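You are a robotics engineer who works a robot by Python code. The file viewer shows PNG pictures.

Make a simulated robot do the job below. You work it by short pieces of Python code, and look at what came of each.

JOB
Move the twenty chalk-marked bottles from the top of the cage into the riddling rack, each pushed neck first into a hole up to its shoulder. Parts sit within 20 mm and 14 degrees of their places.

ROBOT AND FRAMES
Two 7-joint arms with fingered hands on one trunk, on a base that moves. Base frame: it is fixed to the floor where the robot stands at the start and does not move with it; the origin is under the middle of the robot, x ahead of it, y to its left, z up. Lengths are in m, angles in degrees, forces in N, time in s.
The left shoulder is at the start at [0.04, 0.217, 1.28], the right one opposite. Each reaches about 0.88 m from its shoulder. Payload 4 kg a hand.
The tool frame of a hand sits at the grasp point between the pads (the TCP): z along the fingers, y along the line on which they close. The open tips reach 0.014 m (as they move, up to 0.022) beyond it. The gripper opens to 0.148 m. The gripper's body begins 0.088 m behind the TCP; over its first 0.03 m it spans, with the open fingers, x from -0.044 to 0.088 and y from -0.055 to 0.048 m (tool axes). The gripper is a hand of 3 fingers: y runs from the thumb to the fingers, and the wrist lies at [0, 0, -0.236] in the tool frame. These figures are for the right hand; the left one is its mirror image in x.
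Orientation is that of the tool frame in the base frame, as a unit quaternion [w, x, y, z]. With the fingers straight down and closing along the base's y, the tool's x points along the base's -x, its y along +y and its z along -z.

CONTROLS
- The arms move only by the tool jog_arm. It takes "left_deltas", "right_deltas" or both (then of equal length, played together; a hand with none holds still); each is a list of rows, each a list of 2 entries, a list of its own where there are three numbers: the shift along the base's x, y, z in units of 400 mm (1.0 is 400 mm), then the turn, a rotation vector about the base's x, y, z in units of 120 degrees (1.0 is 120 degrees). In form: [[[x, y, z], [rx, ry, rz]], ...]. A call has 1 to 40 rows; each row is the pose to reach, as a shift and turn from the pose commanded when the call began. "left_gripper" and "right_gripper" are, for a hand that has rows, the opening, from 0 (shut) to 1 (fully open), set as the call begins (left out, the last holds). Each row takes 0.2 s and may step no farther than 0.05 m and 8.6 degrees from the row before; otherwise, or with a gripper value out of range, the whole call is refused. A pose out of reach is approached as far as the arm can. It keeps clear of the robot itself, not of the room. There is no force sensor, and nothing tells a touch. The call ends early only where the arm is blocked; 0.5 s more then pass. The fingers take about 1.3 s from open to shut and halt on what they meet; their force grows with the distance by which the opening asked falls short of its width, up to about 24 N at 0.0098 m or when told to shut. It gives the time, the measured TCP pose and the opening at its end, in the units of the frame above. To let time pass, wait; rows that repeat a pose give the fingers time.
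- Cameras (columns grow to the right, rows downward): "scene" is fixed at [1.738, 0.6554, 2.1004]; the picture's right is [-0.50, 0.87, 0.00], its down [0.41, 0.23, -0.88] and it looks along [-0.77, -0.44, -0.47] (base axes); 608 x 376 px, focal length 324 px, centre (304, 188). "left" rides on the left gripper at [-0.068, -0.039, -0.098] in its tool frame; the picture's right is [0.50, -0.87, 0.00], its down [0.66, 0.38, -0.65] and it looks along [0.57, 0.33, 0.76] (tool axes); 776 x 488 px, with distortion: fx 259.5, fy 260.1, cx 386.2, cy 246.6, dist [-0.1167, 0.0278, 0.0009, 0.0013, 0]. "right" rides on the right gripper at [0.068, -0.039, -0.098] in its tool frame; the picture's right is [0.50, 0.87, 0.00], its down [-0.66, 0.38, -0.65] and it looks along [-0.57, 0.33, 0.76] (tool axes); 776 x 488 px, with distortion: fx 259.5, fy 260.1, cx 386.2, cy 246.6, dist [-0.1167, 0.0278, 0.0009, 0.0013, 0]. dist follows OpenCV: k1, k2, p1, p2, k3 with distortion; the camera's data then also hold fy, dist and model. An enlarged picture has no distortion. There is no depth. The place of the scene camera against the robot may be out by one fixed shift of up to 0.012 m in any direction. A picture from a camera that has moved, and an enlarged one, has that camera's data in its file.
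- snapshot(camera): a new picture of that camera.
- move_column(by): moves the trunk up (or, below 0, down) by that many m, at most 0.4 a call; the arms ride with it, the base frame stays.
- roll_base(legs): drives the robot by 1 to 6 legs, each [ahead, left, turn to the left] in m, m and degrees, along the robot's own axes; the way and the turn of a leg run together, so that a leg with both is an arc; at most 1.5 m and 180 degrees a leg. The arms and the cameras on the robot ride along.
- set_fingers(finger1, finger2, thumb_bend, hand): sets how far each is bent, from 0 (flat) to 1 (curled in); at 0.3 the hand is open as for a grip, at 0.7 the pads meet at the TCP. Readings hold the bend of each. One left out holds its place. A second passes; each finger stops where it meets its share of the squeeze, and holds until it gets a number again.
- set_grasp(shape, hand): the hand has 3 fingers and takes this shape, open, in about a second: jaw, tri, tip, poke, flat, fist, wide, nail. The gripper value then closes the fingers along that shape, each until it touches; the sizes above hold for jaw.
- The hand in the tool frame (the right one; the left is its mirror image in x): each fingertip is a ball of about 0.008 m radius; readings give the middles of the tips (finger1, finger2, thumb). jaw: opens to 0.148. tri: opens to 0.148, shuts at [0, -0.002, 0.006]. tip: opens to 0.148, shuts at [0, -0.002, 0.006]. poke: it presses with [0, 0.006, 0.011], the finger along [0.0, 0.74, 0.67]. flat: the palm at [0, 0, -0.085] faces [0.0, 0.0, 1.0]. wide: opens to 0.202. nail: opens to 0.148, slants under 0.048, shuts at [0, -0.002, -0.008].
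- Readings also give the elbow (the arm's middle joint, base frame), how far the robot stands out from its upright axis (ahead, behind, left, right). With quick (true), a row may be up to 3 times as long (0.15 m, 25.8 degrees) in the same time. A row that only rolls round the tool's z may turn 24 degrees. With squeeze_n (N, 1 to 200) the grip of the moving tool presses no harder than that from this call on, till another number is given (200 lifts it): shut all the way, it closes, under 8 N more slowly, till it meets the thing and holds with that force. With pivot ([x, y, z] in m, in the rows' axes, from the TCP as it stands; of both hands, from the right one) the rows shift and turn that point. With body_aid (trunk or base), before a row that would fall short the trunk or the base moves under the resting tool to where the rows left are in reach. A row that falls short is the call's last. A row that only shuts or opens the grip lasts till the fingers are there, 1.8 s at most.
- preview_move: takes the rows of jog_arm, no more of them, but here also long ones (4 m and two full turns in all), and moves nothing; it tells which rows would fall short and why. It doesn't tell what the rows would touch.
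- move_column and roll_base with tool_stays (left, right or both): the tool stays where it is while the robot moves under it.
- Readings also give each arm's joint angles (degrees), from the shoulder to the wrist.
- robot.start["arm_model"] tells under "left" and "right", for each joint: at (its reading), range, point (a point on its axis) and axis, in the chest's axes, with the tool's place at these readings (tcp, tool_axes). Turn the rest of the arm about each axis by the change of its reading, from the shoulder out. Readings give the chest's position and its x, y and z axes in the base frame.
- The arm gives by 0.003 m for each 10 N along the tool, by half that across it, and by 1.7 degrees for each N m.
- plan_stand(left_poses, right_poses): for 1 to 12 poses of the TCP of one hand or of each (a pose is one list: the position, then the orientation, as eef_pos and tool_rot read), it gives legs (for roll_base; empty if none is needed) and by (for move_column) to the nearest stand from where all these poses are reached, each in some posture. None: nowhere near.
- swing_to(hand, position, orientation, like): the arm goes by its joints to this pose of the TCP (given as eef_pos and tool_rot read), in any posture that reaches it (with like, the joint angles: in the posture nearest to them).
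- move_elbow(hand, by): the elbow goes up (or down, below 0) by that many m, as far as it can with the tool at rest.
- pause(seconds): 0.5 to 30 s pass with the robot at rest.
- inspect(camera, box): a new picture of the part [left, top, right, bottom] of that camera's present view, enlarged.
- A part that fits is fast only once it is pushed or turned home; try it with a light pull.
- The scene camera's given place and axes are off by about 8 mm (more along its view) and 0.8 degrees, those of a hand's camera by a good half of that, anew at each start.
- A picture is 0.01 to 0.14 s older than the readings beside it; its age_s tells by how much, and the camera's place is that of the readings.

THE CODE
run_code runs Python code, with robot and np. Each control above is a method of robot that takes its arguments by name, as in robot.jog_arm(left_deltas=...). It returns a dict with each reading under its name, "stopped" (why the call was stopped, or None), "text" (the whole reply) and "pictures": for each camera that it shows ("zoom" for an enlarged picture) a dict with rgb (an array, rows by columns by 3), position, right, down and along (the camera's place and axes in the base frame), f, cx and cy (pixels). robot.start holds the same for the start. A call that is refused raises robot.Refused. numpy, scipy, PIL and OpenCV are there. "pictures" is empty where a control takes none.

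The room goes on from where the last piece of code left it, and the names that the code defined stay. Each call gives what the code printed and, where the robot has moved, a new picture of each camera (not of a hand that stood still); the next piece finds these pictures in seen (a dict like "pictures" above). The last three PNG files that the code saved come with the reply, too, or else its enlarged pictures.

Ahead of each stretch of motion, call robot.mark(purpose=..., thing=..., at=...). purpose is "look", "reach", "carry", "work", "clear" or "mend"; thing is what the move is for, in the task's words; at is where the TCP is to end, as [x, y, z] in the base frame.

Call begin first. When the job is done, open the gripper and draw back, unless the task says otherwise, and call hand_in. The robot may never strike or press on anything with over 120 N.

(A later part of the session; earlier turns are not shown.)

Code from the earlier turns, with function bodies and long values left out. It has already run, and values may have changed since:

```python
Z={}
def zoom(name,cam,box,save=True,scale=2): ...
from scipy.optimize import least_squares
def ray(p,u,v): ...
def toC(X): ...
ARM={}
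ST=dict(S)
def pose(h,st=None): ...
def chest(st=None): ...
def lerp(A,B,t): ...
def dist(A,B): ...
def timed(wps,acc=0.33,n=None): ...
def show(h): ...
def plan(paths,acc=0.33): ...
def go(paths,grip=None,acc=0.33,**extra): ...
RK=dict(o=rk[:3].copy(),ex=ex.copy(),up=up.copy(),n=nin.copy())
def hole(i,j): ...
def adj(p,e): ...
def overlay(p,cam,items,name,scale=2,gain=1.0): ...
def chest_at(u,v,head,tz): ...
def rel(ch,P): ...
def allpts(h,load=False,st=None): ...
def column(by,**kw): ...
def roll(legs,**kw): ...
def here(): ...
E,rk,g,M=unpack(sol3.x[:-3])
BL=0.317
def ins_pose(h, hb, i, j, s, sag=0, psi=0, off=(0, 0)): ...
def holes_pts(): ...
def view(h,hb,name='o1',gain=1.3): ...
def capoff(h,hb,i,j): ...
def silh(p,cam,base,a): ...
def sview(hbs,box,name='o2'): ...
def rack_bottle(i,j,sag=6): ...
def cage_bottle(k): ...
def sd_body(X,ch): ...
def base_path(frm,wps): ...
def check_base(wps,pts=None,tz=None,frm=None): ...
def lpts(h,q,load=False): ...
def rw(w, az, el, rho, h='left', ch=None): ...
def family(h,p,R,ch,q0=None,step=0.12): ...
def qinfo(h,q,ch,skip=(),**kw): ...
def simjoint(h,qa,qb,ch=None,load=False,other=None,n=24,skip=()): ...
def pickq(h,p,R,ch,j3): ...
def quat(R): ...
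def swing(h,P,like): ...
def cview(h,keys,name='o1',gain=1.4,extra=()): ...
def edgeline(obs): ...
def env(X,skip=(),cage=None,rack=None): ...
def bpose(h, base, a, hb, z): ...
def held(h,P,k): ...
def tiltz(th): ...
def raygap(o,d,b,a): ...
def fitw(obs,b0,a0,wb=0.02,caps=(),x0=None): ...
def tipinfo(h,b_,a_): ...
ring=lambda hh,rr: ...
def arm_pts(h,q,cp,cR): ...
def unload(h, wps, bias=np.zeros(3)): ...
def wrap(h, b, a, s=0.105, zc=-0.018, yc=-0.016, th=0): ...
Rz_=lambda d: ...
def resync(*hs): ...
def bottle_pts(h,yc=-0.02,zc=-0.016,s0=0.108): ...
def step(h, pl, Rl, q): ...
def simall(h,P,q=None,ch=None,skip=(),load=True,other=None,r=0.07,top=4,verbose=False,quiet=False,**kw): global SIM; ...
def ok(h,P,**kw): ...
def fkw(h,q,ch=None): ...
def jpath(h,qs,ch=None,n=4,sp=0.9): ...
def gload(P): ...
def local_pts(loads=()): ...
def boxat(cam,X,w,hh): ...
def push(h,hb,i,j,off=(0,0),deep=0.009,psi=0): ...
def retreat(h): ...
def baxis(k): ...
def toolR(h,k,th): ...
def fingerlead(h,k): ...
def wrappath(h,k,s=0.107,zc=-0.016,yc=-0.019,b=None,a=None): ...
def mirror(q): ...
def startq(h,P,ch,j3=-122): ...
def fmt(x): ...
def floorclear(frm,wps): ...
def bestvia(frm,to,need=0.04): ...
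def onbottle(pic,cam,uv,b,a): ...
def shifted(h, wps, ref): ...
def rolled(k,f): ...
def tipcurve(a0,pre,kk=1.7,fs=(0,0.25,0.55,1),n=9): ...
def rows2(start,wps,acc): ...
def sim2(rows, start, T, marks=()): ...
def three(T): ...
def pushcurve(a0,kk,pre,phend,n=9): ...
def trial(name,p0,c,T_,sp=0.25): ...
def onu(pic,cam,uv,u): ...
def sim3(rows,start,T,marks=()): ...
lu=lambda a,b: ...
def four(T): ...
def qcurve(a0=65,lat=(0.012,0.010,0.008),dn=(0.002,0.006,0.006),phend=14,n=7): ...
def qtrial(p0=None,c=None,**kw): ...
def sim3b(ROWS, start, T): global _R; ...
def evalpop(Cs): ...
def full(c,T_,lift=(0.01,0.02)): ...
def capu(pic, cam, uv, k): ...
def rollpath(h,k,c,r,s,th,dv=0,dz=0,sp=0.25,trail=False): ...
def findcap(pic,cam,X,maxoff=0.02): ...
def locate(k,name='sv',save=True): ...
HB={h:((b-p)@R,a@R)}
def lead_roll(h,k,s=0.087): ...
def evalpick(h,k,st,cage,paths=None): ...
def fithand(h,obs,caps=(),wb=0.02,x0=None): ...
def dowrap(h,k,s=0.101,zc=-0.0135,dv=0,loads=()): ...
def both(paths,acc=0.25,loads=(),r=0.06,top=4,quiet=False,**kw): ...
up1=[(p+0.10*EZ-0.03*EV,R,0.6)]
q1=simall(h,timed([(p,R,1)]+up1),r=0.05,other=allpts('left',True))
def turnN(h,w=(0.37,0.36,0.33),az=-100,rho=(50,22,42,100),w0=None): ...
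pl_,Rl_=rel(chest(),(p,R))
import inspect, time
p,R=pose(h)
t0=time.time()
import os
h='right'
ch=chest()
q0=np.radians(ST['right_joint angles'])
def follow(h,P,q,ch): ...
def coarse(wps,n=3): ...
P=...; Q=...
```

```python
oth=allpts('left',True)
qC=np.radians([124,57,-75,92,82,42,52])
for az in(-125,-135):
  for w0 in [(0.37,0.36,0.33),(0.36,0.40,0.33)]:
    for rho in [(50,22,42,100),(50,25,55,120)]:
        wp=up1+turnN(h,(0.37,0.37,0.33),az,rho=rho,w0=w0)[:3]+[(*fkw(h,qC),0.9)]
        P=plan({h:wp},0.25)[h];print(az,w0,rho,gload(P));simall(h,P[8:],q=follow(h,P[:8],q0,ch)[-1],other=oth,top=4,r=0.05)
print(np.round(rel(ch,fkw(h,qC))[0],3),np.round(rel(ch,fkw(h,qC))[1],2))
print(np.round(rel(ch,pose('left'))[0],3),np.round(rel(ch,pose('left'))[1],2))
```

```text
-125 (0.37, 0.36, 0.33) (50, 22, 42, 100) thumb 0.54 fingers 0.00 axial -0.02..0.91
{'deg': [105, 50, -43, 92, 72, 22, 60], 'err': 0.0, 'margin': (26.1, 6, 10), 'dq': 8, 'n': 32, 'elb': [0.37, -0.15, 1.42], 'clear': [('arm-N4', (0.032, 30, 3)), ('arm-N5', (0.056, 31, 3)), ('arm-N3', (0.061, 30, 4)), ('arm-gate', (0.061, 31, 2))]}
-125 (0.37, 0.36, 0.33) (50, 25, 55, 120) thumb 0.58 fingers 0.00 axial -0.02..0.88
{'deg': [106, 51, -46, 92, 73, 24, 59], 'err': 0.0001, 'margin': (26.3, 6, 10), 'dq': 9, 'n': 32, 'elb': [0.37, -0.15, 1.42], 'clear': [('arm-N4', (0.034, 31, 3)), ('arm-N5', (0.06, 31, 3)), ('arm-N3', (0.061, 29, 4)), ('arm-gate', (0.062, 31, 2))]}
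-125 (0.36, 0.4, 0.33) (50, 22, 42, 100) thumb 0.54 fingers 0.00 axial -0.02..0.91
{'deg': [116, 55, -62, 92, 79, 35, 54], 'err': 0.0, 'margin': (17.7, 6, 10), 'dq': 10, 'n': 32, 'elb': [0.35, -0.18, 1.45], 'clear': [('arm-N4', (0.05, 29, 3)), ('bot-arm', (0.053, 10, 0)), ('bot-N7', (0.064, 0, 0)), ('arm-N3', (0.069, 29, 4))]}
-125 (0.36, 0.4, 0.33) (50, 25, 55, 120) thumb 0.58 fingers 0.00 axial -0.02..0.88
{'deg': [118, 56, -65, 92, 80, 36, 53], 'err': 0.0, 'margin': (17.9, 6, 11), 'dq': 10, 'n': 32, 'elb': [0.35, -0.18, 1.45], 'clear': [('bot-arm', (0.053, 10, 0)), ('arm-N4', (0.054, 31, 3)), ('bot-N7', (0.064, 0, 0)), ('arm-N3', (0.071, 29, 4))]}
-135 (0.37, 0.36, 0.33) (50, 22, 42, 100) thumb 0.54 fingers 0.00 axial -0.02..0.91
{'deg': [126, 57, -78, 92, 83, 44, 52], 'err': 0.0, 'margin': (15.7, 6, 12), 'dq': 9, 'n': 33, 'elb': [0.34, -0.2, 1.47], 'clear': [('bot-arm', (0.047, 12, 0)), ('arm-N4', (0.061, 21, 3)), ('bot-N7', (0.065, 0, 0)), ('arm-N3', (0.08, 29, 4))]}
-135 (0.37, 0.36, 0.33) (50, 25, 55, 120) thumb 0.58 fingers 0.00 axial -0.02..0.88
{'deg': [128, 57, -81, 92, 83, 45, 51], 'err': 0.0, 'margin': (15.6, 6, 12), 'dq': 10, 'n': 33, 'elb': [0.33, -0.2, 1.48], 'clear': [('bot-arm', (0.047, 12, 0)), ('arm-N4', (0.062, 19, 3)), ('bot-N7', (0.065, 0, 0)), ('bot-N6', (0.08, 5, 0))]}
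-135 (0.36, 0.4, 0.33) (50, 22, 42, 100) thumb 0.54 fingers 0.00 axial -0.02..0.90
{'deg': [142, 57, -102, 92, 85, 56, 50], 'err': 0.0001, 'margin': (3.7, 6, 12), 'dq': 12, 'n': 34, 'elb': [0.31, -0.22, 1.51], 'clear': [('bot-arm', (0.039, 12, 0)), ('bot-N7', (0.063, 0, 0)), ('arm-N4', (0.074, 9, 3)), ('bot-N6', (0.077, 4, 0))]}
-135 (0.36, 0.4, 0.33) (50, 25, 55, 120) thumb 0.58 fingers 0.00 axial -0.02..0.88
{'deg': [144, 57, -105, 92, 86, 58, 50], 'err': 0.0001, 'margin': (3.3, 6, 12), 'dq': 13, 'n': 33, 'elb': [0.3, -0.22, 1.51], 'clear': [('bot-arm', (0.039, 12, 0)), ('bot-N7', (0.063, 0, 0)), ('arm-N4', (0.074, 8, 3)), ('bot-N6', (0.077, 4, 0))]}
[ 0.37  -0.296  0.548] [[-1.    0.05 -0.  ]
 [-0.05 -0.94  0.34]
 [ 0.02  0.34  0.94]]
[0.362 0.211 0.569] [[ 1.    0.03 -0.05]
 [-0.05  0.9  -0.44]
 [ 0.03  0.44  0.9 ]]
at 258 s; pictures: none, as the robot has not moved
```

```python
def turn3(h,azs,w0,w,rho=(50,22,42),ch=None):
    w=np.array(w);w0=np.array(w0)
    return [(*rw(w0,azs[0],-48,rho[0],h,ch),0.9),(*rw((w0+2*w)/3,azs[1],0,rho[1],h,ch),0.9),(*rw(w+[0,0,0.005],azs[2],48,rho[2],h,ch),0.9)]
for azs in[(-120,-128,-140),(-125,-128,-150),(-130,-128,-140),(-115,-125,-150)]:
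  for w0,w in [((0.37,0.36,0.33),(0.37,0.37,0.33)),((0.34,0.36,0.35),(0.34,0.37,0.35)),((0.33,0.38,0.33),(0.33,0.38,0.33))]:
        wp=up1+turn3(h,azs,w0,w)+[(*fkw(h,qC),0.9)]
        P=plan({h:wp},0.25)[h];print(azs,w0,w,gload(P));simall(h,P[8:],q=follow(h,P[:8],q0,ch)[-1],other=oth,top=3,r=0.05)
```

```text
(-120, -128, -140) (0.37, 0.36, 0.33) (0.37, 0.37, 0.33) thumb 0.55 fingers 0.00 axial -0.02..0.90
{'deg': [108, 52, -49, 92, 75, 26, 58], 'err': 0.0, 'margin': (29.8, 6, 10), 'dq': 8, 'n': 32, 'elb': [0.37, -0.16, 1.43], 'clear': [('arm-N4', (0.037, 31, 3)), ('arm-N3', (0.061, 28, 4)), ('arm-N5', (0.063, 31, 2))]}
(-120, -128, -140) (0.34, 0.36, 0.35) (0.34, 0.37, 0.35) thumb 0.55 fingers 0.00 axial -0.02..0.90
{'deg': [105, 50, -43, 92, 72, 23, 60], 'err': 0.0, 'margin': (29.7, 6, 10), 'dq': 8, 'n': 32, 'elb': [0.37, -0.15, 1.42], 'clear': [('arm-N4', (0.032, 31, 3)), ('arm-N5', (0.056, 31, 3)), ('bot-arm', (0.057, 10, 0))]}
(-120, -128, -140) (0.33, 0.38, 0.33) (0.33, 0.38, 0.33) thumb 0.55 fingers 0.00 axial -0.02..0.90
{'deg': [111, 54, -55, 92, 77, 30, 56], 'err': 0.0, 'margin': (29.3, 6, 10), 'dq': 8, 'n': 32, 'elb': [0.36, -0.17, 1.44], 'clear': [('arm-N4', (0.042, 29, 3)), ('bot-arm', (0.048, 10, 0)), ('arm-N3', (0.058, 27, 4))]}
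(-125, -128, -150) (0.37, 0.36, 0.33) (0.37, 0.37, 0.33) thumb 0.54 fingers 0.00 axial -0.02..0.90
{'deg': [114, 55, -59, 92, 79, 33, 54], 'err': 0.0, 'margin': (25.9, 6, 10), 'dq': 9, 'n': 33, 'elb': [0.36, -0.18, 1.44], 'clear': [('arm-N4', (0.045, 28, 3)), ('bot-arm', (0.061, 10, 0)), ('arm-N3', (0.064, 29, 4))]}
(-125, -128, -150) (0.34, 0.36, 0.35) (0.34, 0.37, 0.35) thumb 0.54 fingers 0.00 axial -0.02..0.90
{'deg': [111, 54, -54, 92, 77, 30, 56], 'err': 0.0, 'margin': (25.7, 6, 10), 'dq': 8, 'n': 33, 'elb': [0.36, -0.17, 1.44], 'clear': [('arm-N4', (0.043, 32, 3)), ('bot-arm', (0.049, 10, 0)), ('arm-N3', (0.063, 29, 4))]}
(-125, -128, -150) (0.33, 0.38, 0.33) (0.33, 0.38, 0.33) thumb 0.54 fingers 0.00 axial -0.02..0.90
{'deg': [117, 56, -64, 92, 80, 36, 54], 'err': 0.0, 'margin': (25.3, 6, 10), 'dq': 9, 'n': 33, 'elb': [0.35, -0.18, 1.45], 'clear': [('bot-arm', (0.04, 10, 0)), ('arm-N4', (0.048, 22, 3)), ('arm-N3', (0.061, 27, 4))]}
(-130, -128, -140) (0.37, 0.36, 0.33) (0.37, 0.37, 0.33) thumb 0.53 fingers 0.00 axial -0.02..0.90
{'deg': [116, 55, -62, 92, 79, 35, 54], 'err': 0.0, 'margin': (21.3, 6, 11), 'dq': 9, 'n': 33, 'elb': [0.35, -0.18, 1.45], 'clear': [('arm-N4', (0.049, 28, 3)), ('bot-arm', (0.054, 11, 0)), ('bot-N7', (0.065, 0, 0))]}
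(-130, -128, -140) (0.34, 0.36, 0.35) (0.34, 0.37, 0.35) thumb 0.53 fingers 0.00 axial -0.02..0.90
{'deg': [113, 54, -58, 92, 78, 32, 55], 'err': 0.0, 'margin': (21.5, 6, 11), 'dq': 8, 'n': 33, 'elb': [0.36, -0.17, 1.44], 'clear': [('bot-arm', (0.042, 11, 0)), ('arm-N4', (0.046, 32, 3)), ('arm-N3', (0.066, 30, 4))]}
(-130, -128, -140) (0.33, 0.38, 0.33) (0.33, 0.38, 0.33) thumb 0.53 fingers 0.00 axial -0.02..0.90
{'deg': [118, 56, -66, 92, 80, 37, 53], 'err': 0.0, 'margin': (20.8, 6, 11), 'dq': 9, 'n': 33, 'elb': [0.35, -0.19, 1.45], 'clear': [('bot-arm', (0.033, 11, 0)), ('arm-N4', (0.053, 29, 3)), ('bot-N7', (0.063, 0, 0))]}
(-115, -125, -150) (0.37, 0.36, 0.33) (0.37, 0.37, 0.33) thumb 0.55 fingers 0.00 axial -0.02..0.90
{'deg': [106, 51, -45, 92, 73, 24, 59], 'err': 0.0, 'margin': (33.9, 6, 9), 'dq': 8, 'n': 33, 'elb': [0.37, -0.15, 1.42], 'clear': [('arm-N4', (0.034, 32, 3)), ('arm-N3', (0.058, 29, 4)), ('arm-N5', (0.058, 32, 3))]}
(-115, -125, -150) (0.34, 0.36, 0.35) (0.34, 0.37, 0.35) thumb 0.55 fingers 0.00 axial -0.02..0.90
{'deg': [103, 49, -39, 92, 69, 20, 63], 'err': 0.0, 'margin': (33.1, 6, 9), 'dq': 8, 'n': 33, 'elb': [0.38, -0.14, 1.42], 'clear': [('arm-N4', (0.029, 32, 3)), ('arm-N5', (0.05, 32, 3)), ('arm-gate', (0.058, 32, 2))]}
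(-115, -125, -150) (0.33, 0.38, 0.33) (0.33, 0.38, 0.33) thumb 0.55 fingers 0.00 axial -0.02..0.90
{'deg': [109, 53, -51, 92, 76, 28, 57], 'err': 0.0, 'margin': (33.0, 6, 9), 'dq': 8, 'n': 33, 'elb': [0.37, -0.16, 1.43], 'clear': [('arm-N4', (0.038, 29, 3)), ('arm-N3', (0.055, 28, 4)), ('bot-arm', (0.057, 10, 0))]}
at 258 s; pictures: none, as the robot has not moved
```

```python
h='right'
wp=up1+turn3(h,(-132,-133,-145),(0.38,0.37,0.335),(0.37,0.375,0.335))+[(*fkw(h,qC),0.9)]
both({h:wp},acc=0.25,loads=('left','right'),r=0.05,top=6)
if SIM['margin'][0]>15 and abs(SIM['deg'][4]-80)<12:
    robot.mark(purpose='carry',thing='bottle 4',at=[float(x) for x in wp[-1][0]])
    r=go({h:wp},acc=0.25);print(ST['right_fingertips'],ST['right_bend'])
```

```text
{'deg': [129, 58, -83, 92, 83, 47, 51], 'err': 0.0, 'margin': (13.9, 6, 20), 'dq': 10, 'n': 42, 'elb': [0.33, -0.2, 1.48], 'clear': [('bot-gate', (0.004, 0, 0)), ('bot-lowN', (0.026, 0, 0)), ('hand-lowN', (0.038, 0, 10)), ('bot-arm', (0.052, 20, 0)), ('bot-lowF', (0.057, 0, 3)), ('hand-gate', (0.06, 0, 1))]}
   thumb 0.54 fingers 0.00 axial -0.02..0.90
at 258 s; pictures: none, as the robot has not moved
```

```python
wp=up1+turn3(h,(-129,-131,-145),(0.38,0.365,0.335),(0.37,0.375,0.335))+[(*fkw(h,qC),0.9)]
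both({h:wp},acc=0.25,loads=('left','right'),r=0.05,top=6)
print(SIM['res']['arm-N4'])
if SIM['margin'][0]>15 and abs(SIM['deg'][4]-80)<12:
    robot.mark(purpose='carry',thing='bottle 4',at=[float(x) for x in wp[-1][0]])
    r=go({h:wp},acc=0.25);print(ST['right_fingertips'],ST['right_bend'])
```

```text
{'deg': [122, 57, -72, 92, 82, 40, 52], 'err': 0.0, 'margin': (18.6, 6, 19), 'dq': 9, 'n': 41, 'elb': [0.34, -0.19, 1.46], 'clear': [('bot-gate', (0.004, 0, 0)), ('bot-lowN', (0.027, 0, 0)), ('hand-lowN', (0.038, 0, 10)), ('arm-N4', (0.057, 29, 3)), ('bot-arm', (0.057, 19, 0)), ('bot-lowF', (0.058, 0, 3))]}
   thumb 0.54 fingers 0.00 axial -0.02..0.90
(0.057, 29, 3)
right C [0.3689 0.0671 1.8796] err(tool) mm [ 0.2 -0.4  0.7] deg [ 0.05 -0.26 -0.07] w 0.0767 q [121.1, 56.3, -69.0, 92.9, 83.3, 37.2, 51.2] elb [ 0.343  -0.1935  1.4587] t 268.2
[[0.019, 0.0242, 0.0026], [-0.0195, 0.0235, 0.0025], [0.0001, -0.0649, 0.0042]] [0.6, 0.6, 0.43]
at 268 s; pictures: scene, right
```

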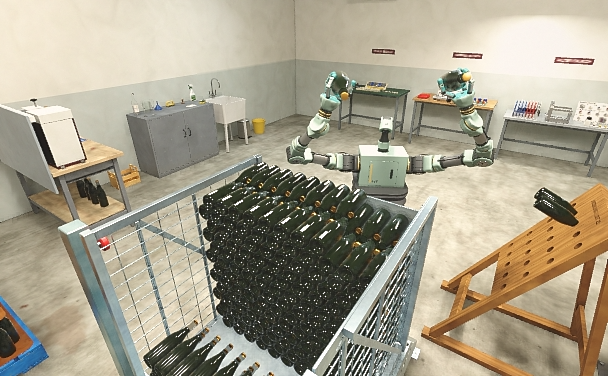

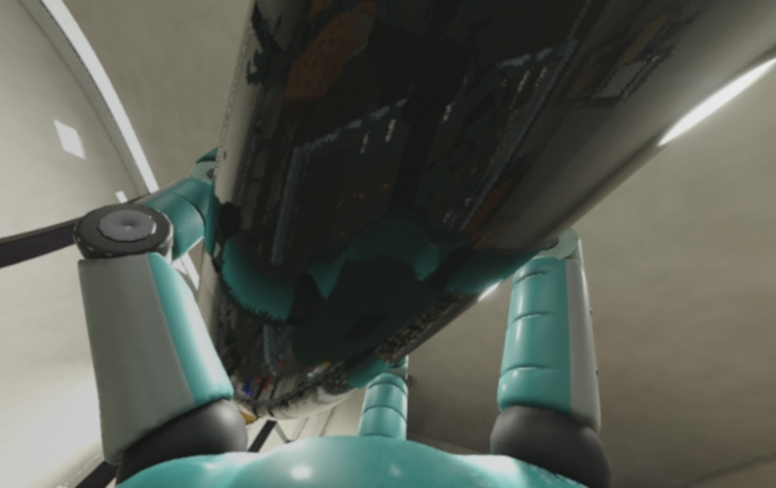

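```python
for h_,n_ in(('right','a'),('left','b')):
    p,R=pose(h_);zoom(n_,'scene',boxat('scene',p+R@(HB[h_][0]+0.16*HB[h_][1]),80,60),save=False)
    overlay(Z[n_],'S',[(silh(Z[n_],'S',p+R@HB[h_][0],R@HB[h_][1]),(255,0,0))],'o'+n_,gain=1.3,scale=2)
p,R=pose('right');overlay(seen['right'],'R',[(silh(seen['right'],'R',p+R@HB['right'][0],R@HB['right'][1]),(255,0,0))],'oc',gain=1.5,scale=2)
print(HB)
```

```text
a {'position': array([1.738 , 0.6554, 2.1004]), 'right': array([-0.4956,  0.8685,  0.    ]), 'down': array([ 0.4051,  0.2311, -0.8846]), 'along': array([-0.7683, -0.4384, -0.4664]), 'f': 2027.4, 'cx': 59.6, 'cy': 839.7, 'age_s': 0.043} (376, 608, 3)
b {'position': array([1.738 , 0.6554, 2.1004]), 'right': array([-0.4956,  0.8685,  0.    ]), 'down': array([ 0.4051,  0.2311, -0.8846]), 'along': array([-0.7683, -0.4384, -0.4664]), 'f': 2027.4, 'cx': -661.1, 'cy': 871.1, 'age_s': 0.043} (376, 608, 3)
{'left': (array([-0.1062, -0.024 , -0.0435]), array([0.9817, 0.0661, 0.1788])), 'right': (array([ 0.0995, -0.0194, -0.0117]), array([-1.    ,  0.0004,  0.0001]))}
at 268 s; pictures: oa.png, ob.png, oc.png
```

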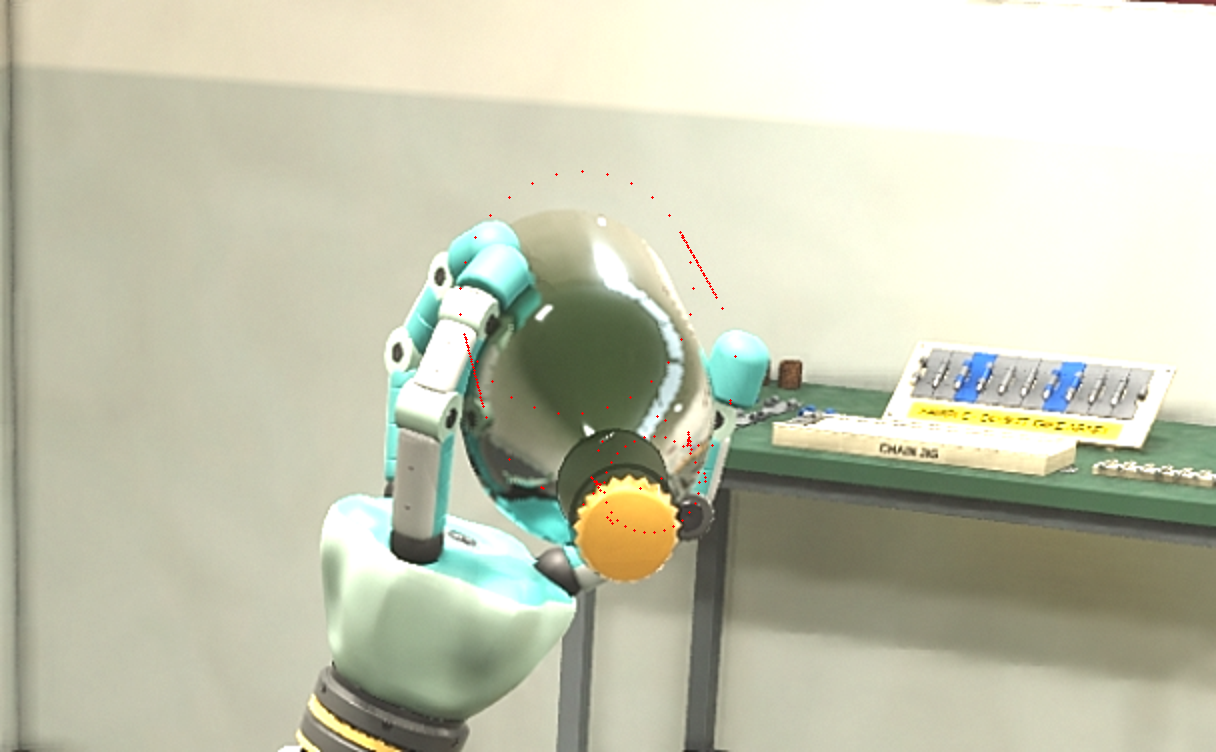

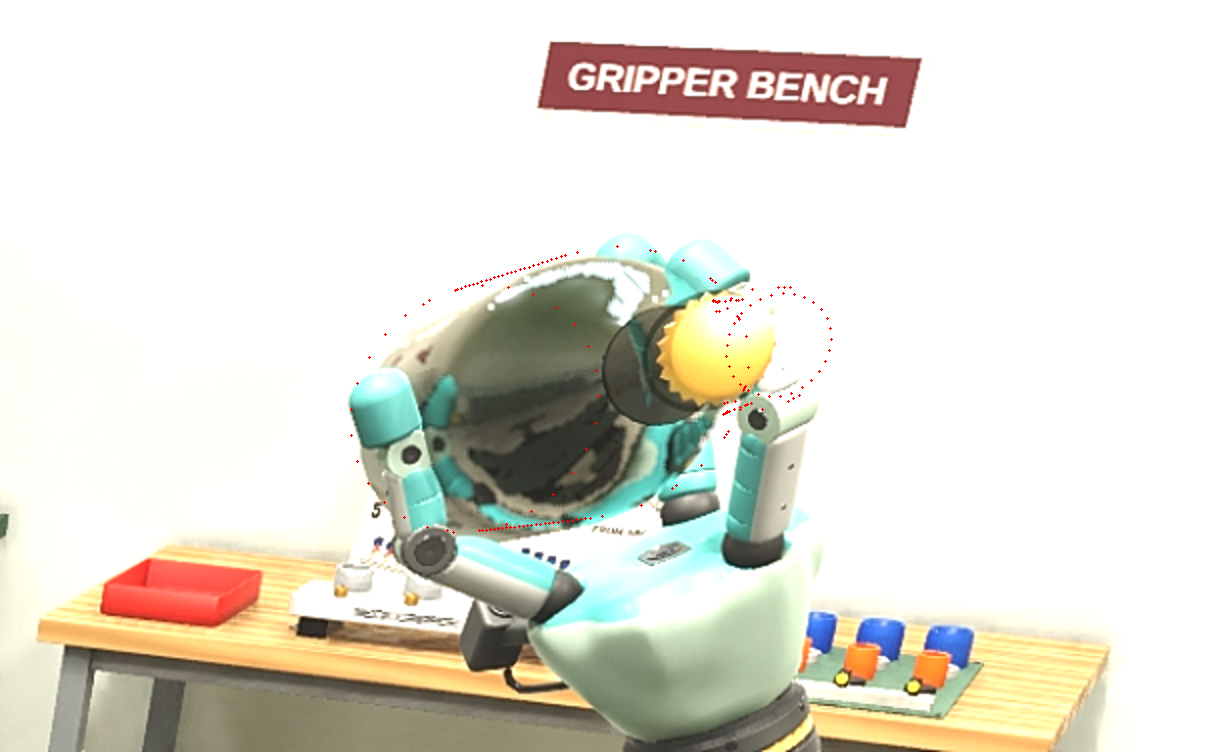

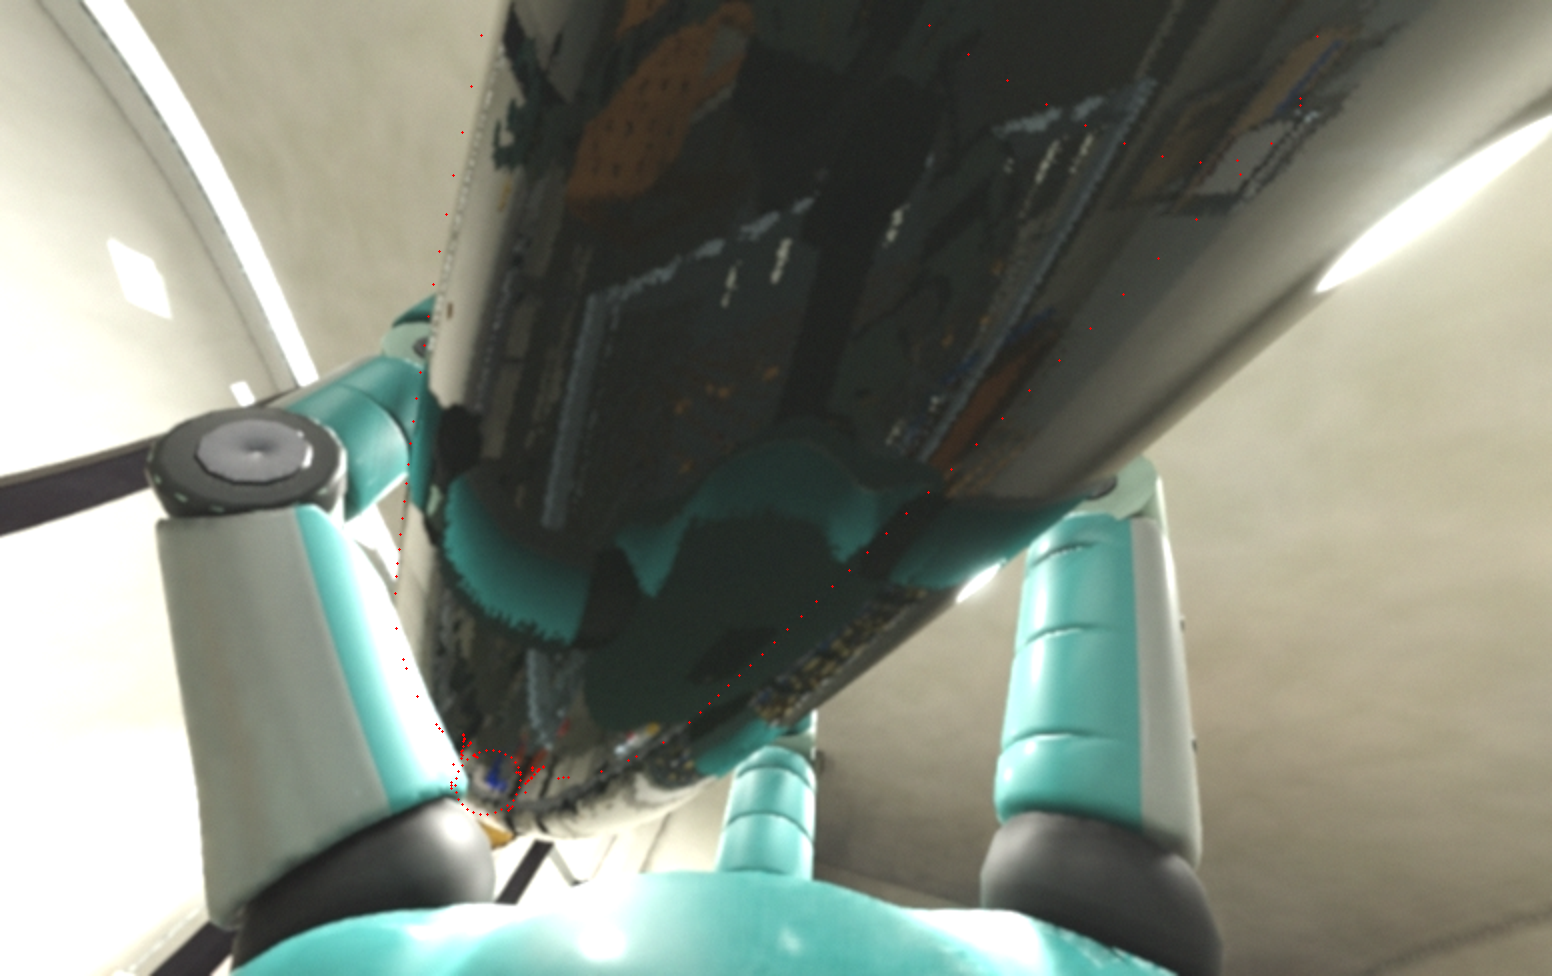

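```python
OB={'left':[],'right':[]}
def addob(h,pic,cam,pts,kind='edge',w=1.0,sc=2,st=None):
    p,R=pose(h,st)
    for u,v in pts:
        o,d=ray(adj(pic,E[cam]),u/sc,v/sc);OB[h].append((kind,(o-p)@R,d@R,w))
def fitH(h,wb=0.004):
    b0,a0=HB[h];e1=np.cross(a0,[0,0,1.]);e1/=np.linalg.norm(e1);e2=np.cross(e1,a0)
    def un(x):
        a=a0+e1*x[3]*0.01+e2*x[4]*0.01;a=a/np.linalg.norm(a);return b0+a0*(0.11+x[0]*0.001)+e1*x[1]*0.001+e2*x[2]*0.001-a*0.11,a
    def rs(x):
        b,a=un(x-100);r=[(x[0]-100)*0.001/wb]+list((x[1:]-100)*0.02)
        for kind,o,d,w in OB[h]:
            r+=[raygap(o,d,b,a)*1000*w] if kind=='edge' else [np.cross(b+a*(BL-0.002)-o,d)@e*1000*w for e in np.linalg.svd(d[None])[2][1:]]
        return r
    s=least_squares(rs,np.zeros(5)+100,diff_step=2e-3,loss='soft_l1');HB[h]=hb=un(s.x-100);s0=-hb[0][0]/hb[1][0]
    print(h,'s0 %.4f'%s0,'yc,zc',np.round((hb[0]+s0*hb[1])[1:],4),'tilt y,z',np.round(np.degrees(np.arcsin(hb[1][1:])),1),'cap',np.round(hb[0]+BL*hb[1],4),'res',np.round(s.fun[5:],1))
def heldw(h):
    p,R=pose(h);return p+R@HB[h][0],R@HB[h][1]
addob('right',Z['a'],'S',[(627,529)],'cap');addob('right',Z['a'],'S',[(570,208),(650,255),(705,350),(468,420),(480,490),(540,538)],w=0.7)
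addob('right',seen['right'],'R',[(505,0),(470,170),(440,300),(1552,135),(1325,293),(1100,480),(958,603),(815,712)],w=0.5)
addob('left',Z['b'],'S',[(718,347)],'cap');addob('left',Z['b'],'S',[(450,302),(520,272),(600,256),(364,455),(470,533),(580,521)],w=0.7)
fitH('right');fitH('left')
for h_,n_ in(('right','a'),('left','b')): overlay(Z[n_],'S',[(silh(Z[n_],'S',*heldw(h_)),(255,0,0))],'o'+n_,gain=1.0,scale=2)
pts=local_pts(('left','right'));wps=[(-0.44,0.14,40),(-0.5,0.37,90)];legs=check_base(wps,pts);print(here(),legs,bestvia(here(),wps[-1]),floorclear(here(),wps))
```

```text
right s0 0.0975 yc,zc [-0.0147 -0.0251] tilt y,z [-0.7 -0.2] cap [-0.2195 -0.0175 -0.026 ] res [ 0.1  0.2 -1.2  0.4  1.4 -3.8 -0.   0.8 -0.6 -0.7 -0.6  0.3 -0.1 -0.1  0.3  0.5]
left s0 0.1086 yc,zc [-0.0197 -0.0242] tilt y,z [ 0.3 12.1] cap [ 0.2038 -0.0186  0.0195] res [ 0.2 -0.1 -0.2 -0.1 -1.2  0.1 -1.  -0.1]
base path [('bar', (0.044, 23)), ('footL', (0.045, 23)), ('footR', (0.049, 23)), ('outL', (0.051, 0)), ('N4', (0.068, 0))]
(np.float64(-0.10372704121799325), np.float64(0.130066272506131), np.float64(29.933577480243958)) [[np.float64(-0.2702248193898886), np.float64(0.20111764793786502), np.float64(10.066422519756042)], [np.float64(0.18903512413958767), np.float64(0.15649949188171813), 50]] [(np.float64(-0.4099999999999999), np.float64(0.21999999999999997), np.float64(35.94021973221956)), (-0.5, 0.37, 90)] (np.float64(0.04399999999999993), np.float64(0.8225290328066184))
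at 268 s; pictures: oa.png, ob.png
```

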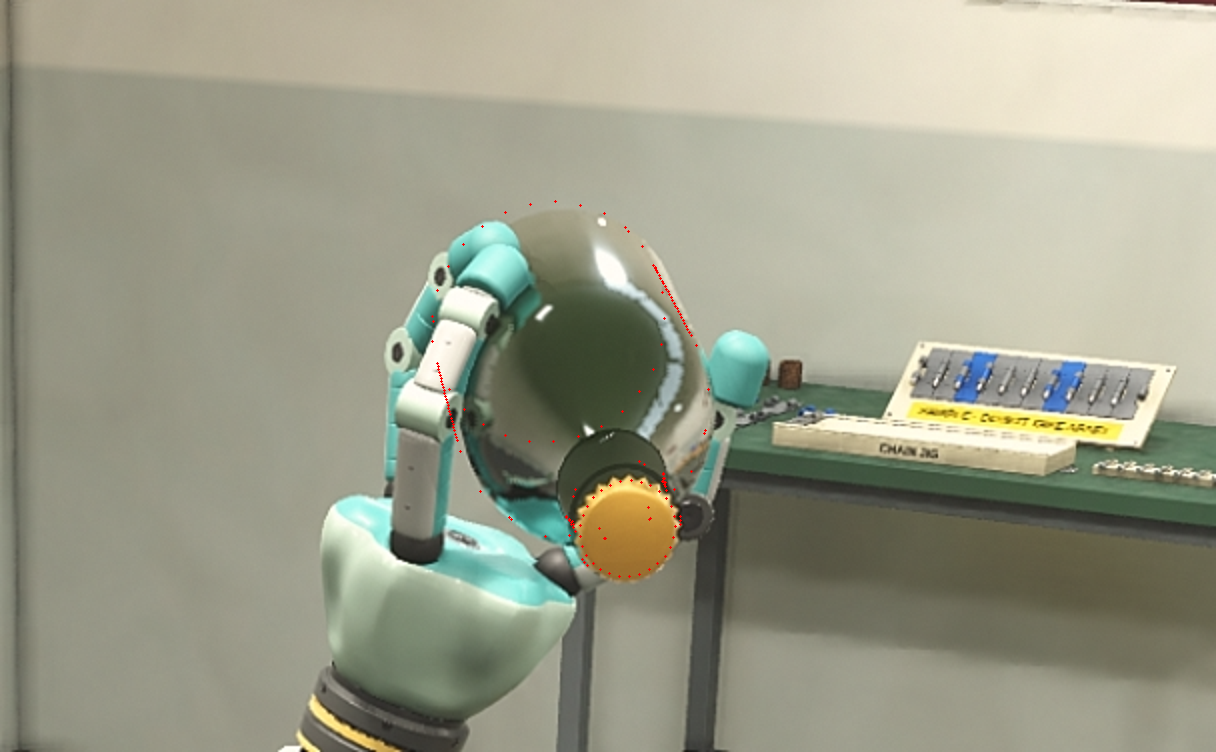

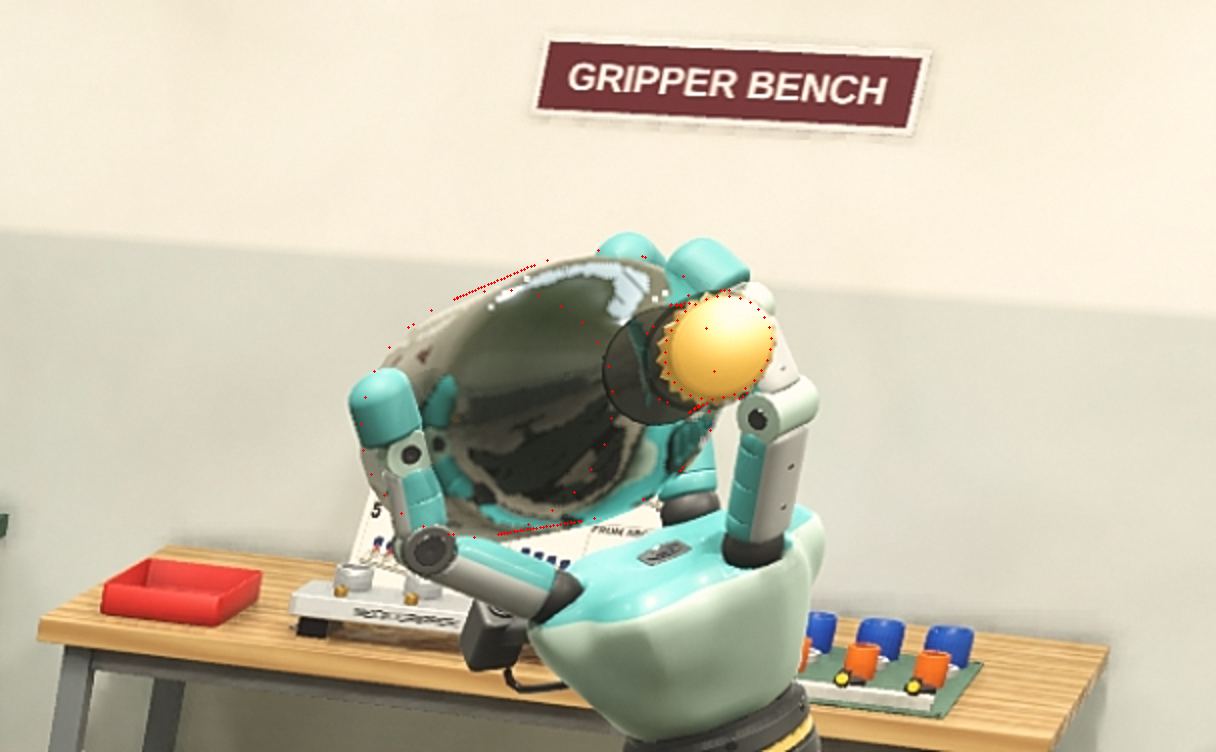

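```python
def inspath(h,i,j,psi=0):
    hb=HB[h];return [(*ins_pose(h,hb,i,j,BL+0.10,sag=2,psi=psi),0.8,0.05),(*ins_pose(h,hb,i,j,BL+0.035,sag=2,psi=psi),0.35)]
def retreat(p,R):
    up,n=RK['up'],RK['n'];return [(p-0.012*up,R,0.12,0.003),(p-0.095*up-0.012*n,R,0.6,0.04),(p-0.115*up-0.14*n,R,1)]
def simins(h,i,j,st,cz,psi=0,q=None,rack=None,top=4):
    ch=chest_at(*st,cz-1.28);q=np.radians(ST[h+'_joint angles']) if q is None else q
    wp=[(*fkw(h,q,ch),1)]+inspath(h,i,j,psi);pu=push(h,HB[h],i,j,psi=psi)
    P=coarse(wp)+[w[:2] for w in pu]+[w[:2] for w in retreat(*pu[-1][:2])]
    kw={} if rack is None else dict(rack=rack)
    simall(h,P,q=q,ch=ch,load=False,r=0.055,top=top,cage=(),**kw);print('    q seated',np.round(np.degrees(SIM['Q'][-4])).astype(int).tolist(),gload(P))
print([toC(hole(3,j)).round(3).tolist() for j in range(5)])
for u in(-0.50,-0.53):
    simins('left',3,0,(u,0.37,90),1.01);simins('right',3,3,(u,0.37,90),1.01)
```

```text
[[-0.751, 1.195, 1.053], [-0.626, 1.195, 1.053], [-0.501, 1.195, 1.053], [-0.376, 1.195, 1.053], [-0.251, 1.194, 1.053]]
{'deg': [60, 53, -71, 115, 83, 82, 1], 'err': 0.0001, 'margin': (23.4, 4, 6), 'dq': 34, 'n': 17, 'elb': [-0.99, 0.62, 0.9], 'clear': [('hand-r31', (0.016, 11, 25)), ('hand-board', (0.033, 14, 5)), ('arm-board', (0.072, 14, 9)), ('arm-r31', (0.138, 11, 9))]}
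    q seated [76, 34, -77, 68, 82, 69, 32] thumb 0.39 fingers 0.00 axial 0.05..0.65
{'deg': [63, 33, -77, 107, 66, 93, -12], 'err': 0.0001, 'margin': (26.4, 4, 4), 'dq': 37, 'n': 16, 'elb': [-0.11, 0.7, 0.87], 'clear': [('hand-r32', (0.011, 10, 25)), ('arm-board', (0.038, 13, 9)), ('hand-board', (0.039, 13, 33)), ('arm-r32', (0.135, 10, 9))]}
    q seated [77, 15, -83, 53, 69, 87, 24] thumb 0.30 fingers -0.01 axial -0.47..-0.08
{'deg': [61, 49, -72, 116, 83, 84, -5], 'err': 0.0001, 'margin': (22.6, 4, 6), 'dq': 34, 'n': 17, 'elb': [-1.01, 0.64, 0.89], 'clear': [('hand-r31', (0.016, 11, 25)), ('hand-board', (0.033, 14, 5)), ('arm-board', (0.072, 14, 9)), ('arm-r31', (0.138, 11, 9))]}
    q seated [76, 31, -78, 69, 83, 71, 28] thumb 0.39 fingers 0.00 axial 0.05..0.65
{'deg': [63, 37, -76, 108, 66, 92, -9], 'err': 0.0001, 'margin': (26.5, 4, 4), 'dq': 37, 'n': 16, 'elb': [-0.12, 0.69, 0.88], 'clear': [('hand-r32', (0.011, 10, 25)), ('arm-board', (0.038, 13, 9)), ('hand-board', (0.039, 13, 33)), ('arm-r32', (0.135, 10, 9))]}
    q seated [77, 19, -82, 55, 68, 86, 27] thumb 0.30 fingers -0.01 axial -0.47..-0.08
at 268 s; pictures: none, as the robot has not moved
```

```python
tgt=ins_pose('left',HB['left'],3,0,BL+0.035,sag=2)[0]
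robot.mark(purpose='carry',thing='bottles 3 and 4',at=[float(x) for x in tgt])
r=roll(legs)
if not r.get('stopped'):
    r=column(1.01-chest()[0][2])
print(here())
for h_,n_ in(('right','a'),('left','b')):
    b_,a_=heldw(h_);zoom(n_,'scene',boxat('scene',b_+0.16*a_,100,64),save=False)
    overlay(Z[n_],'S',[(silh(Z[n_],'S',b_,a_),(255,0,0))],'o'+n_,gain=1.0,scale=2)
```

```text
base (array([-0.5041,  0.3774]), np.float64(89.03543527593014)) [-0.4786, 0.4032, 85.4] out [0.447, 0.276, 0.544, 0.58] t 273.5
trunk [-0.18, 0.325] t 278.0
(np.float64(-0.5036297272213318), np.float64(0.37451427962912986), np.float64(89.02408499132204))
a {'position': array([1.738 , 0.6554, 2.1004]), 'right': array([-0.4956,  0.8685,  0.    ]), 'down': array([ 0.4051,  0.2311, -0.8846]), 'along': array([-0.7683, -0.4384, -0.4664]), 'f': 1900.6, 'cx': -959.1, 'cy': 423.0, 'age_s': 0.039} (376, 608, 3)
b {'position': array([1.738 , 0.6554, 2.1004]), 'right': array([-0.4956,  0.8685,  0.    ]), 'down': array([ 0.4051,  0.2311, -0.8846]), 'along': array([-0.7683, -0.4384, -0.4664]), 'f': 1900.6, 'cx': -988.5, 'cy': 587.5, 'age_s': 0.039} (376, 608, 3)
at 278 s; pictures: scene, right, left, oa.png, ob.png
```

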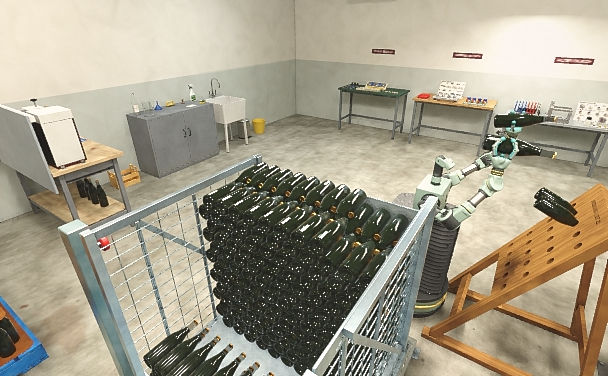

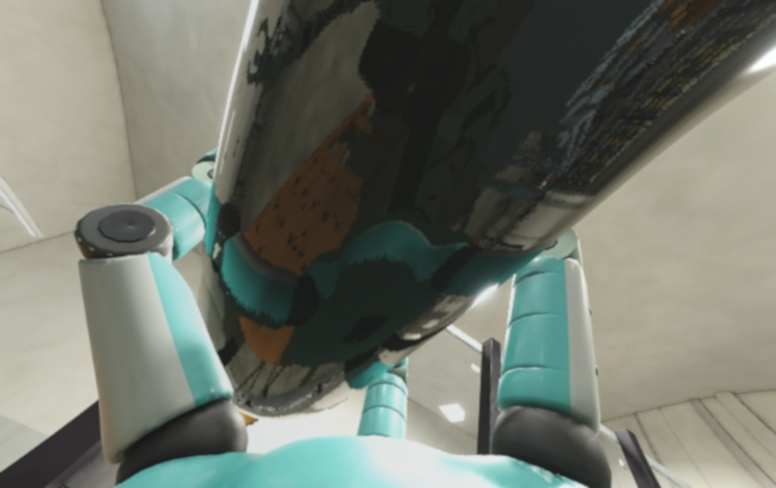

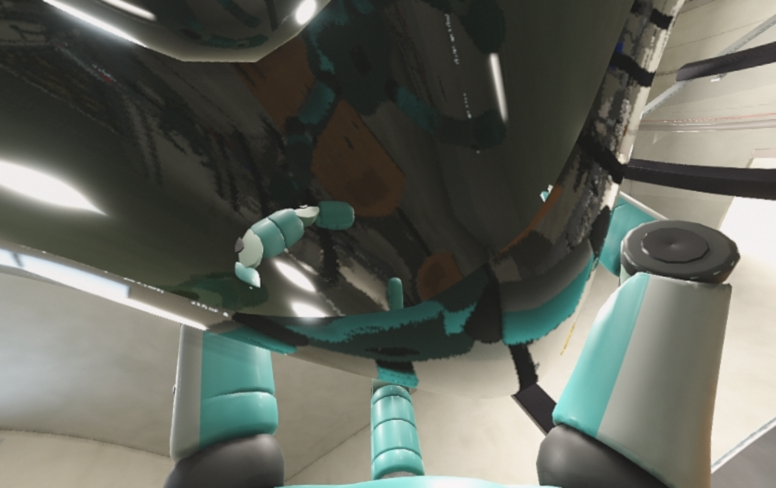

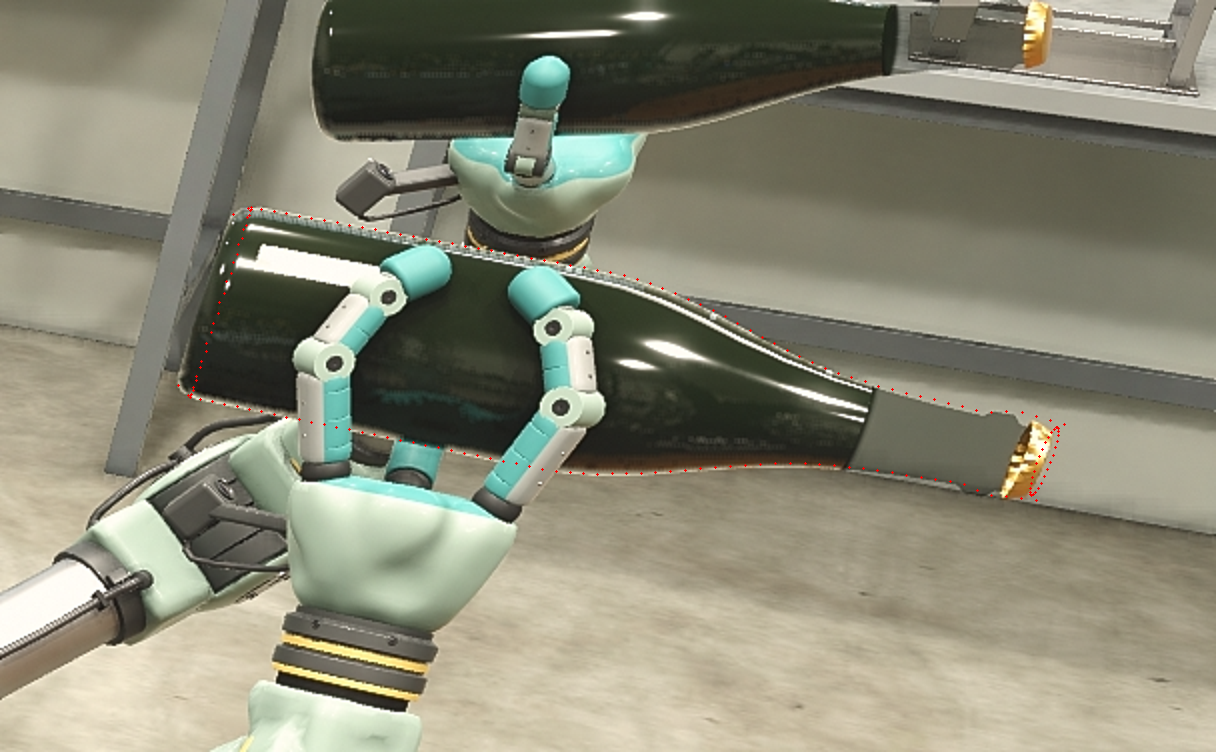

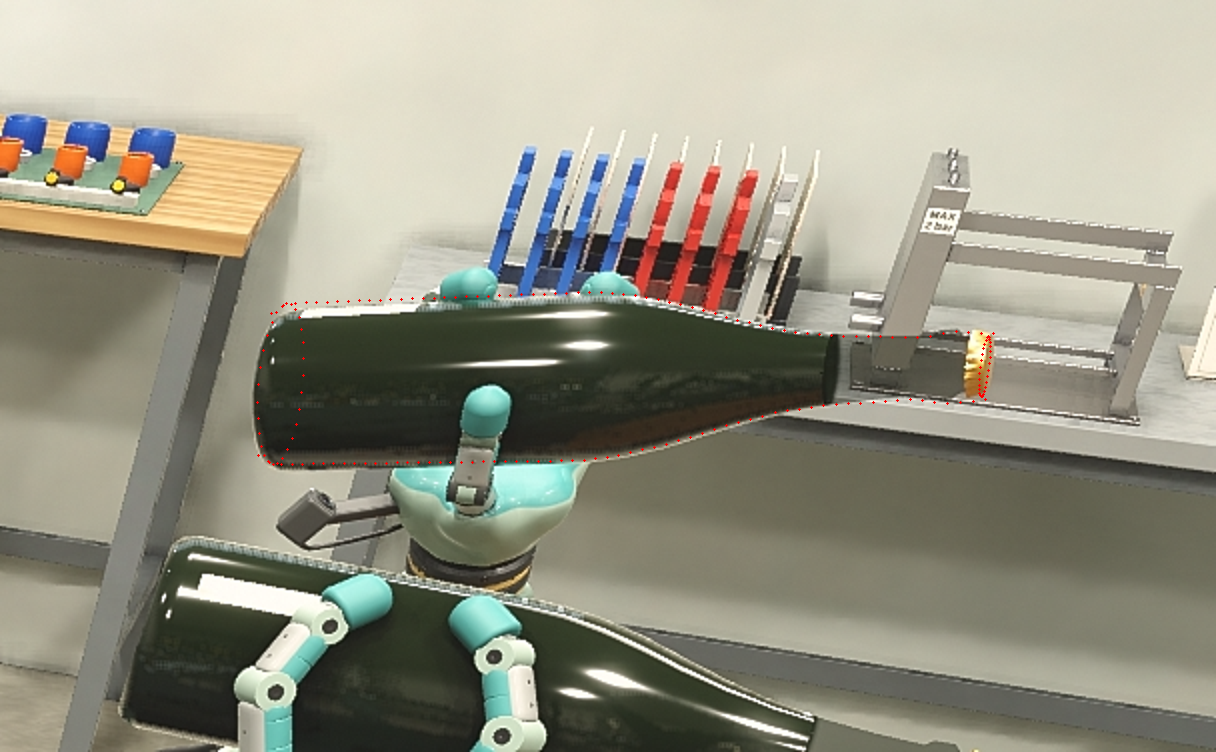

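```python
addob('right',Z['a'],'S',[(1040,462)],'cap');addob('right',Z['a'],'S',[(270,211),(600,267),(850,381),(215,402),(600,473),(840,468)],w=0.7)
addob('left',Z['b'],'S',[(984,366)],'cap');addob('left',Z['b'],'S',[(310,309),(660,301),(820,332),(300,469),(600,461),(820,407)],w=0.7)
fitH('right');fitH('left')
paths={'left':inspath('left',3,0),'right':inspath('right',3,3)}
both(paths,acc=0.25,loads=('left','right'),r=0.055,top=4)
r=go(paths,acc=0.25)
def rackview(ts,name='a'):
    X=np.mean([hole(*t) for t in ts.values()],0)-0.1*RK['n']
    zoom(name,'scene',boxat('scene',X,100,64),save=False)
    overlay(Z[name],'S',[(silh(Z[name],'S',*heldw(h_)),(255,0,0)) for h_ in ts]+[(holes_pts(),(0,255,255))],'o'+name,gain=1.2,scale=2)
def handview(h_,name):
    pc=robot.snapshot(camera=h_)['pictures'][h_];Z[name]=pc;c=h_[0].upper()
    overlay(pc,c,[(silh(pc,c,*heldw(h_)),(255,0,0)),(holes_pts(),(0,255,255))],'o'+name,gain=1.3,scale=2)
TS={'left':(3,0),'right':(3,3)}
rackview(TS);handview('left','b');handview('right','c')
for h_,t in TS.items(): capoff(h_,HB[h_],*t)
```

```text
right s0 0.0987 yc,zc [-0.0148 -0.0251] tilt y,z [-0.8 -0.4] cap [-0.2183 -0.0177 -0.0266] res [-0.2  0.3 -1.4  0.3  1.5 -3.8 -0.   0.8 -0.6 -0.7 -0.6  0.2 -0.1 -0.1  0.3  0.5 -0.   0.1 -0.2  1.1 -0.7 -0.  -0.2  0.3]
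left s0 0.1086 yc,zc [-0.0206 -0.0247] tilt y,z [ 0.6 12.4] cap [ 0.2036 -0.0185  0.0199] res [-0.2  0.   0.4  0.2 -0.8 -0.8 -2.  -0.5  0.1  0.2 -1.2  0.2  0.9  0.8  0.6  0.2]
{'deg': [79, 52, -75, 109, 102, 74, 2], 'err': 0.0, 'margin': (22.0, 4, 10), 'dq': 10, 'n': 17, 'elb': [-0.98, 0.67, 0.97], 'clear': [('hand-r31', (0.029, 16, 25)), ('bot-board', (0.03, 16, 7)), ('bot-r31', (0.04, 16, 2)), ('bot-arm', (0.115, 16, 2))]}
   thumb 0.43 fingers 0.01 axial -0.00..0.65
{'deg': [78, 30, -76, 98, 83, 84, -7], 'err': 0.0, 'margin': (26.9, 4, 8), 'dq': 10, 'n': 17, 'elb': [-0.12, 0.73, 0.95], 'clear': [('hand-r32', (0.027, 16, 25)), ('bot-r32', (0.037, 16, 3)), ('bot-board', (0.039, 16, 7)), ('bot-arm', (0.115, 16, 2))]}
   thumb 0.34 fingers -0.01 axial -0.46..-0.04
left C [-0.7728  0.9962  1.1814] err(tool) mm [ 3.2 -2.3 -1.9] deg [-0.04  0.26 -0.13] w 0.0784 q [79.9, 52.7, -76.7, 110.1, 101.9, 75.4, 1.1] elb [-0.9871  0.6607  0.9778] t 282.2
right C [-0.3618  0.9848  1.193 ] err(tool) mm [-2.3  0.  -1. ] deg [ 0.39 -0.27 -0.21] w 0.0762 q [77.4, 30.3, -75.3, 99.6, 82.9, 83.4, -7.8] elb [-0.1252  0.7284  0.9494] t 282.2
a {'position': array([1.738 , 0.6554, 2.1004]), 'right': array([-0.4956,  0.8685,  0.    ]), 'down': array([ 0.4051,  0.2311, -0.8846]), 'along': array([-0.7683, -0.4384, -0.4664]), 'f': 1900.6, 'cx': -1178.0, 'cy': 76.4, 'age_s': 0.09} (376, 608, 3)
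cap vs hole mm (right, up, in) [ -1.3  -5.2 -32.7] axis deg [0.1 1.9]
cap vs hole mm (right, up, in) [ -0.4  -1.3 -32.4] axis deg [0.1 1.9]
at 282 s; pictures: scene, right, left, oa.png, ob.png, oc.png
```

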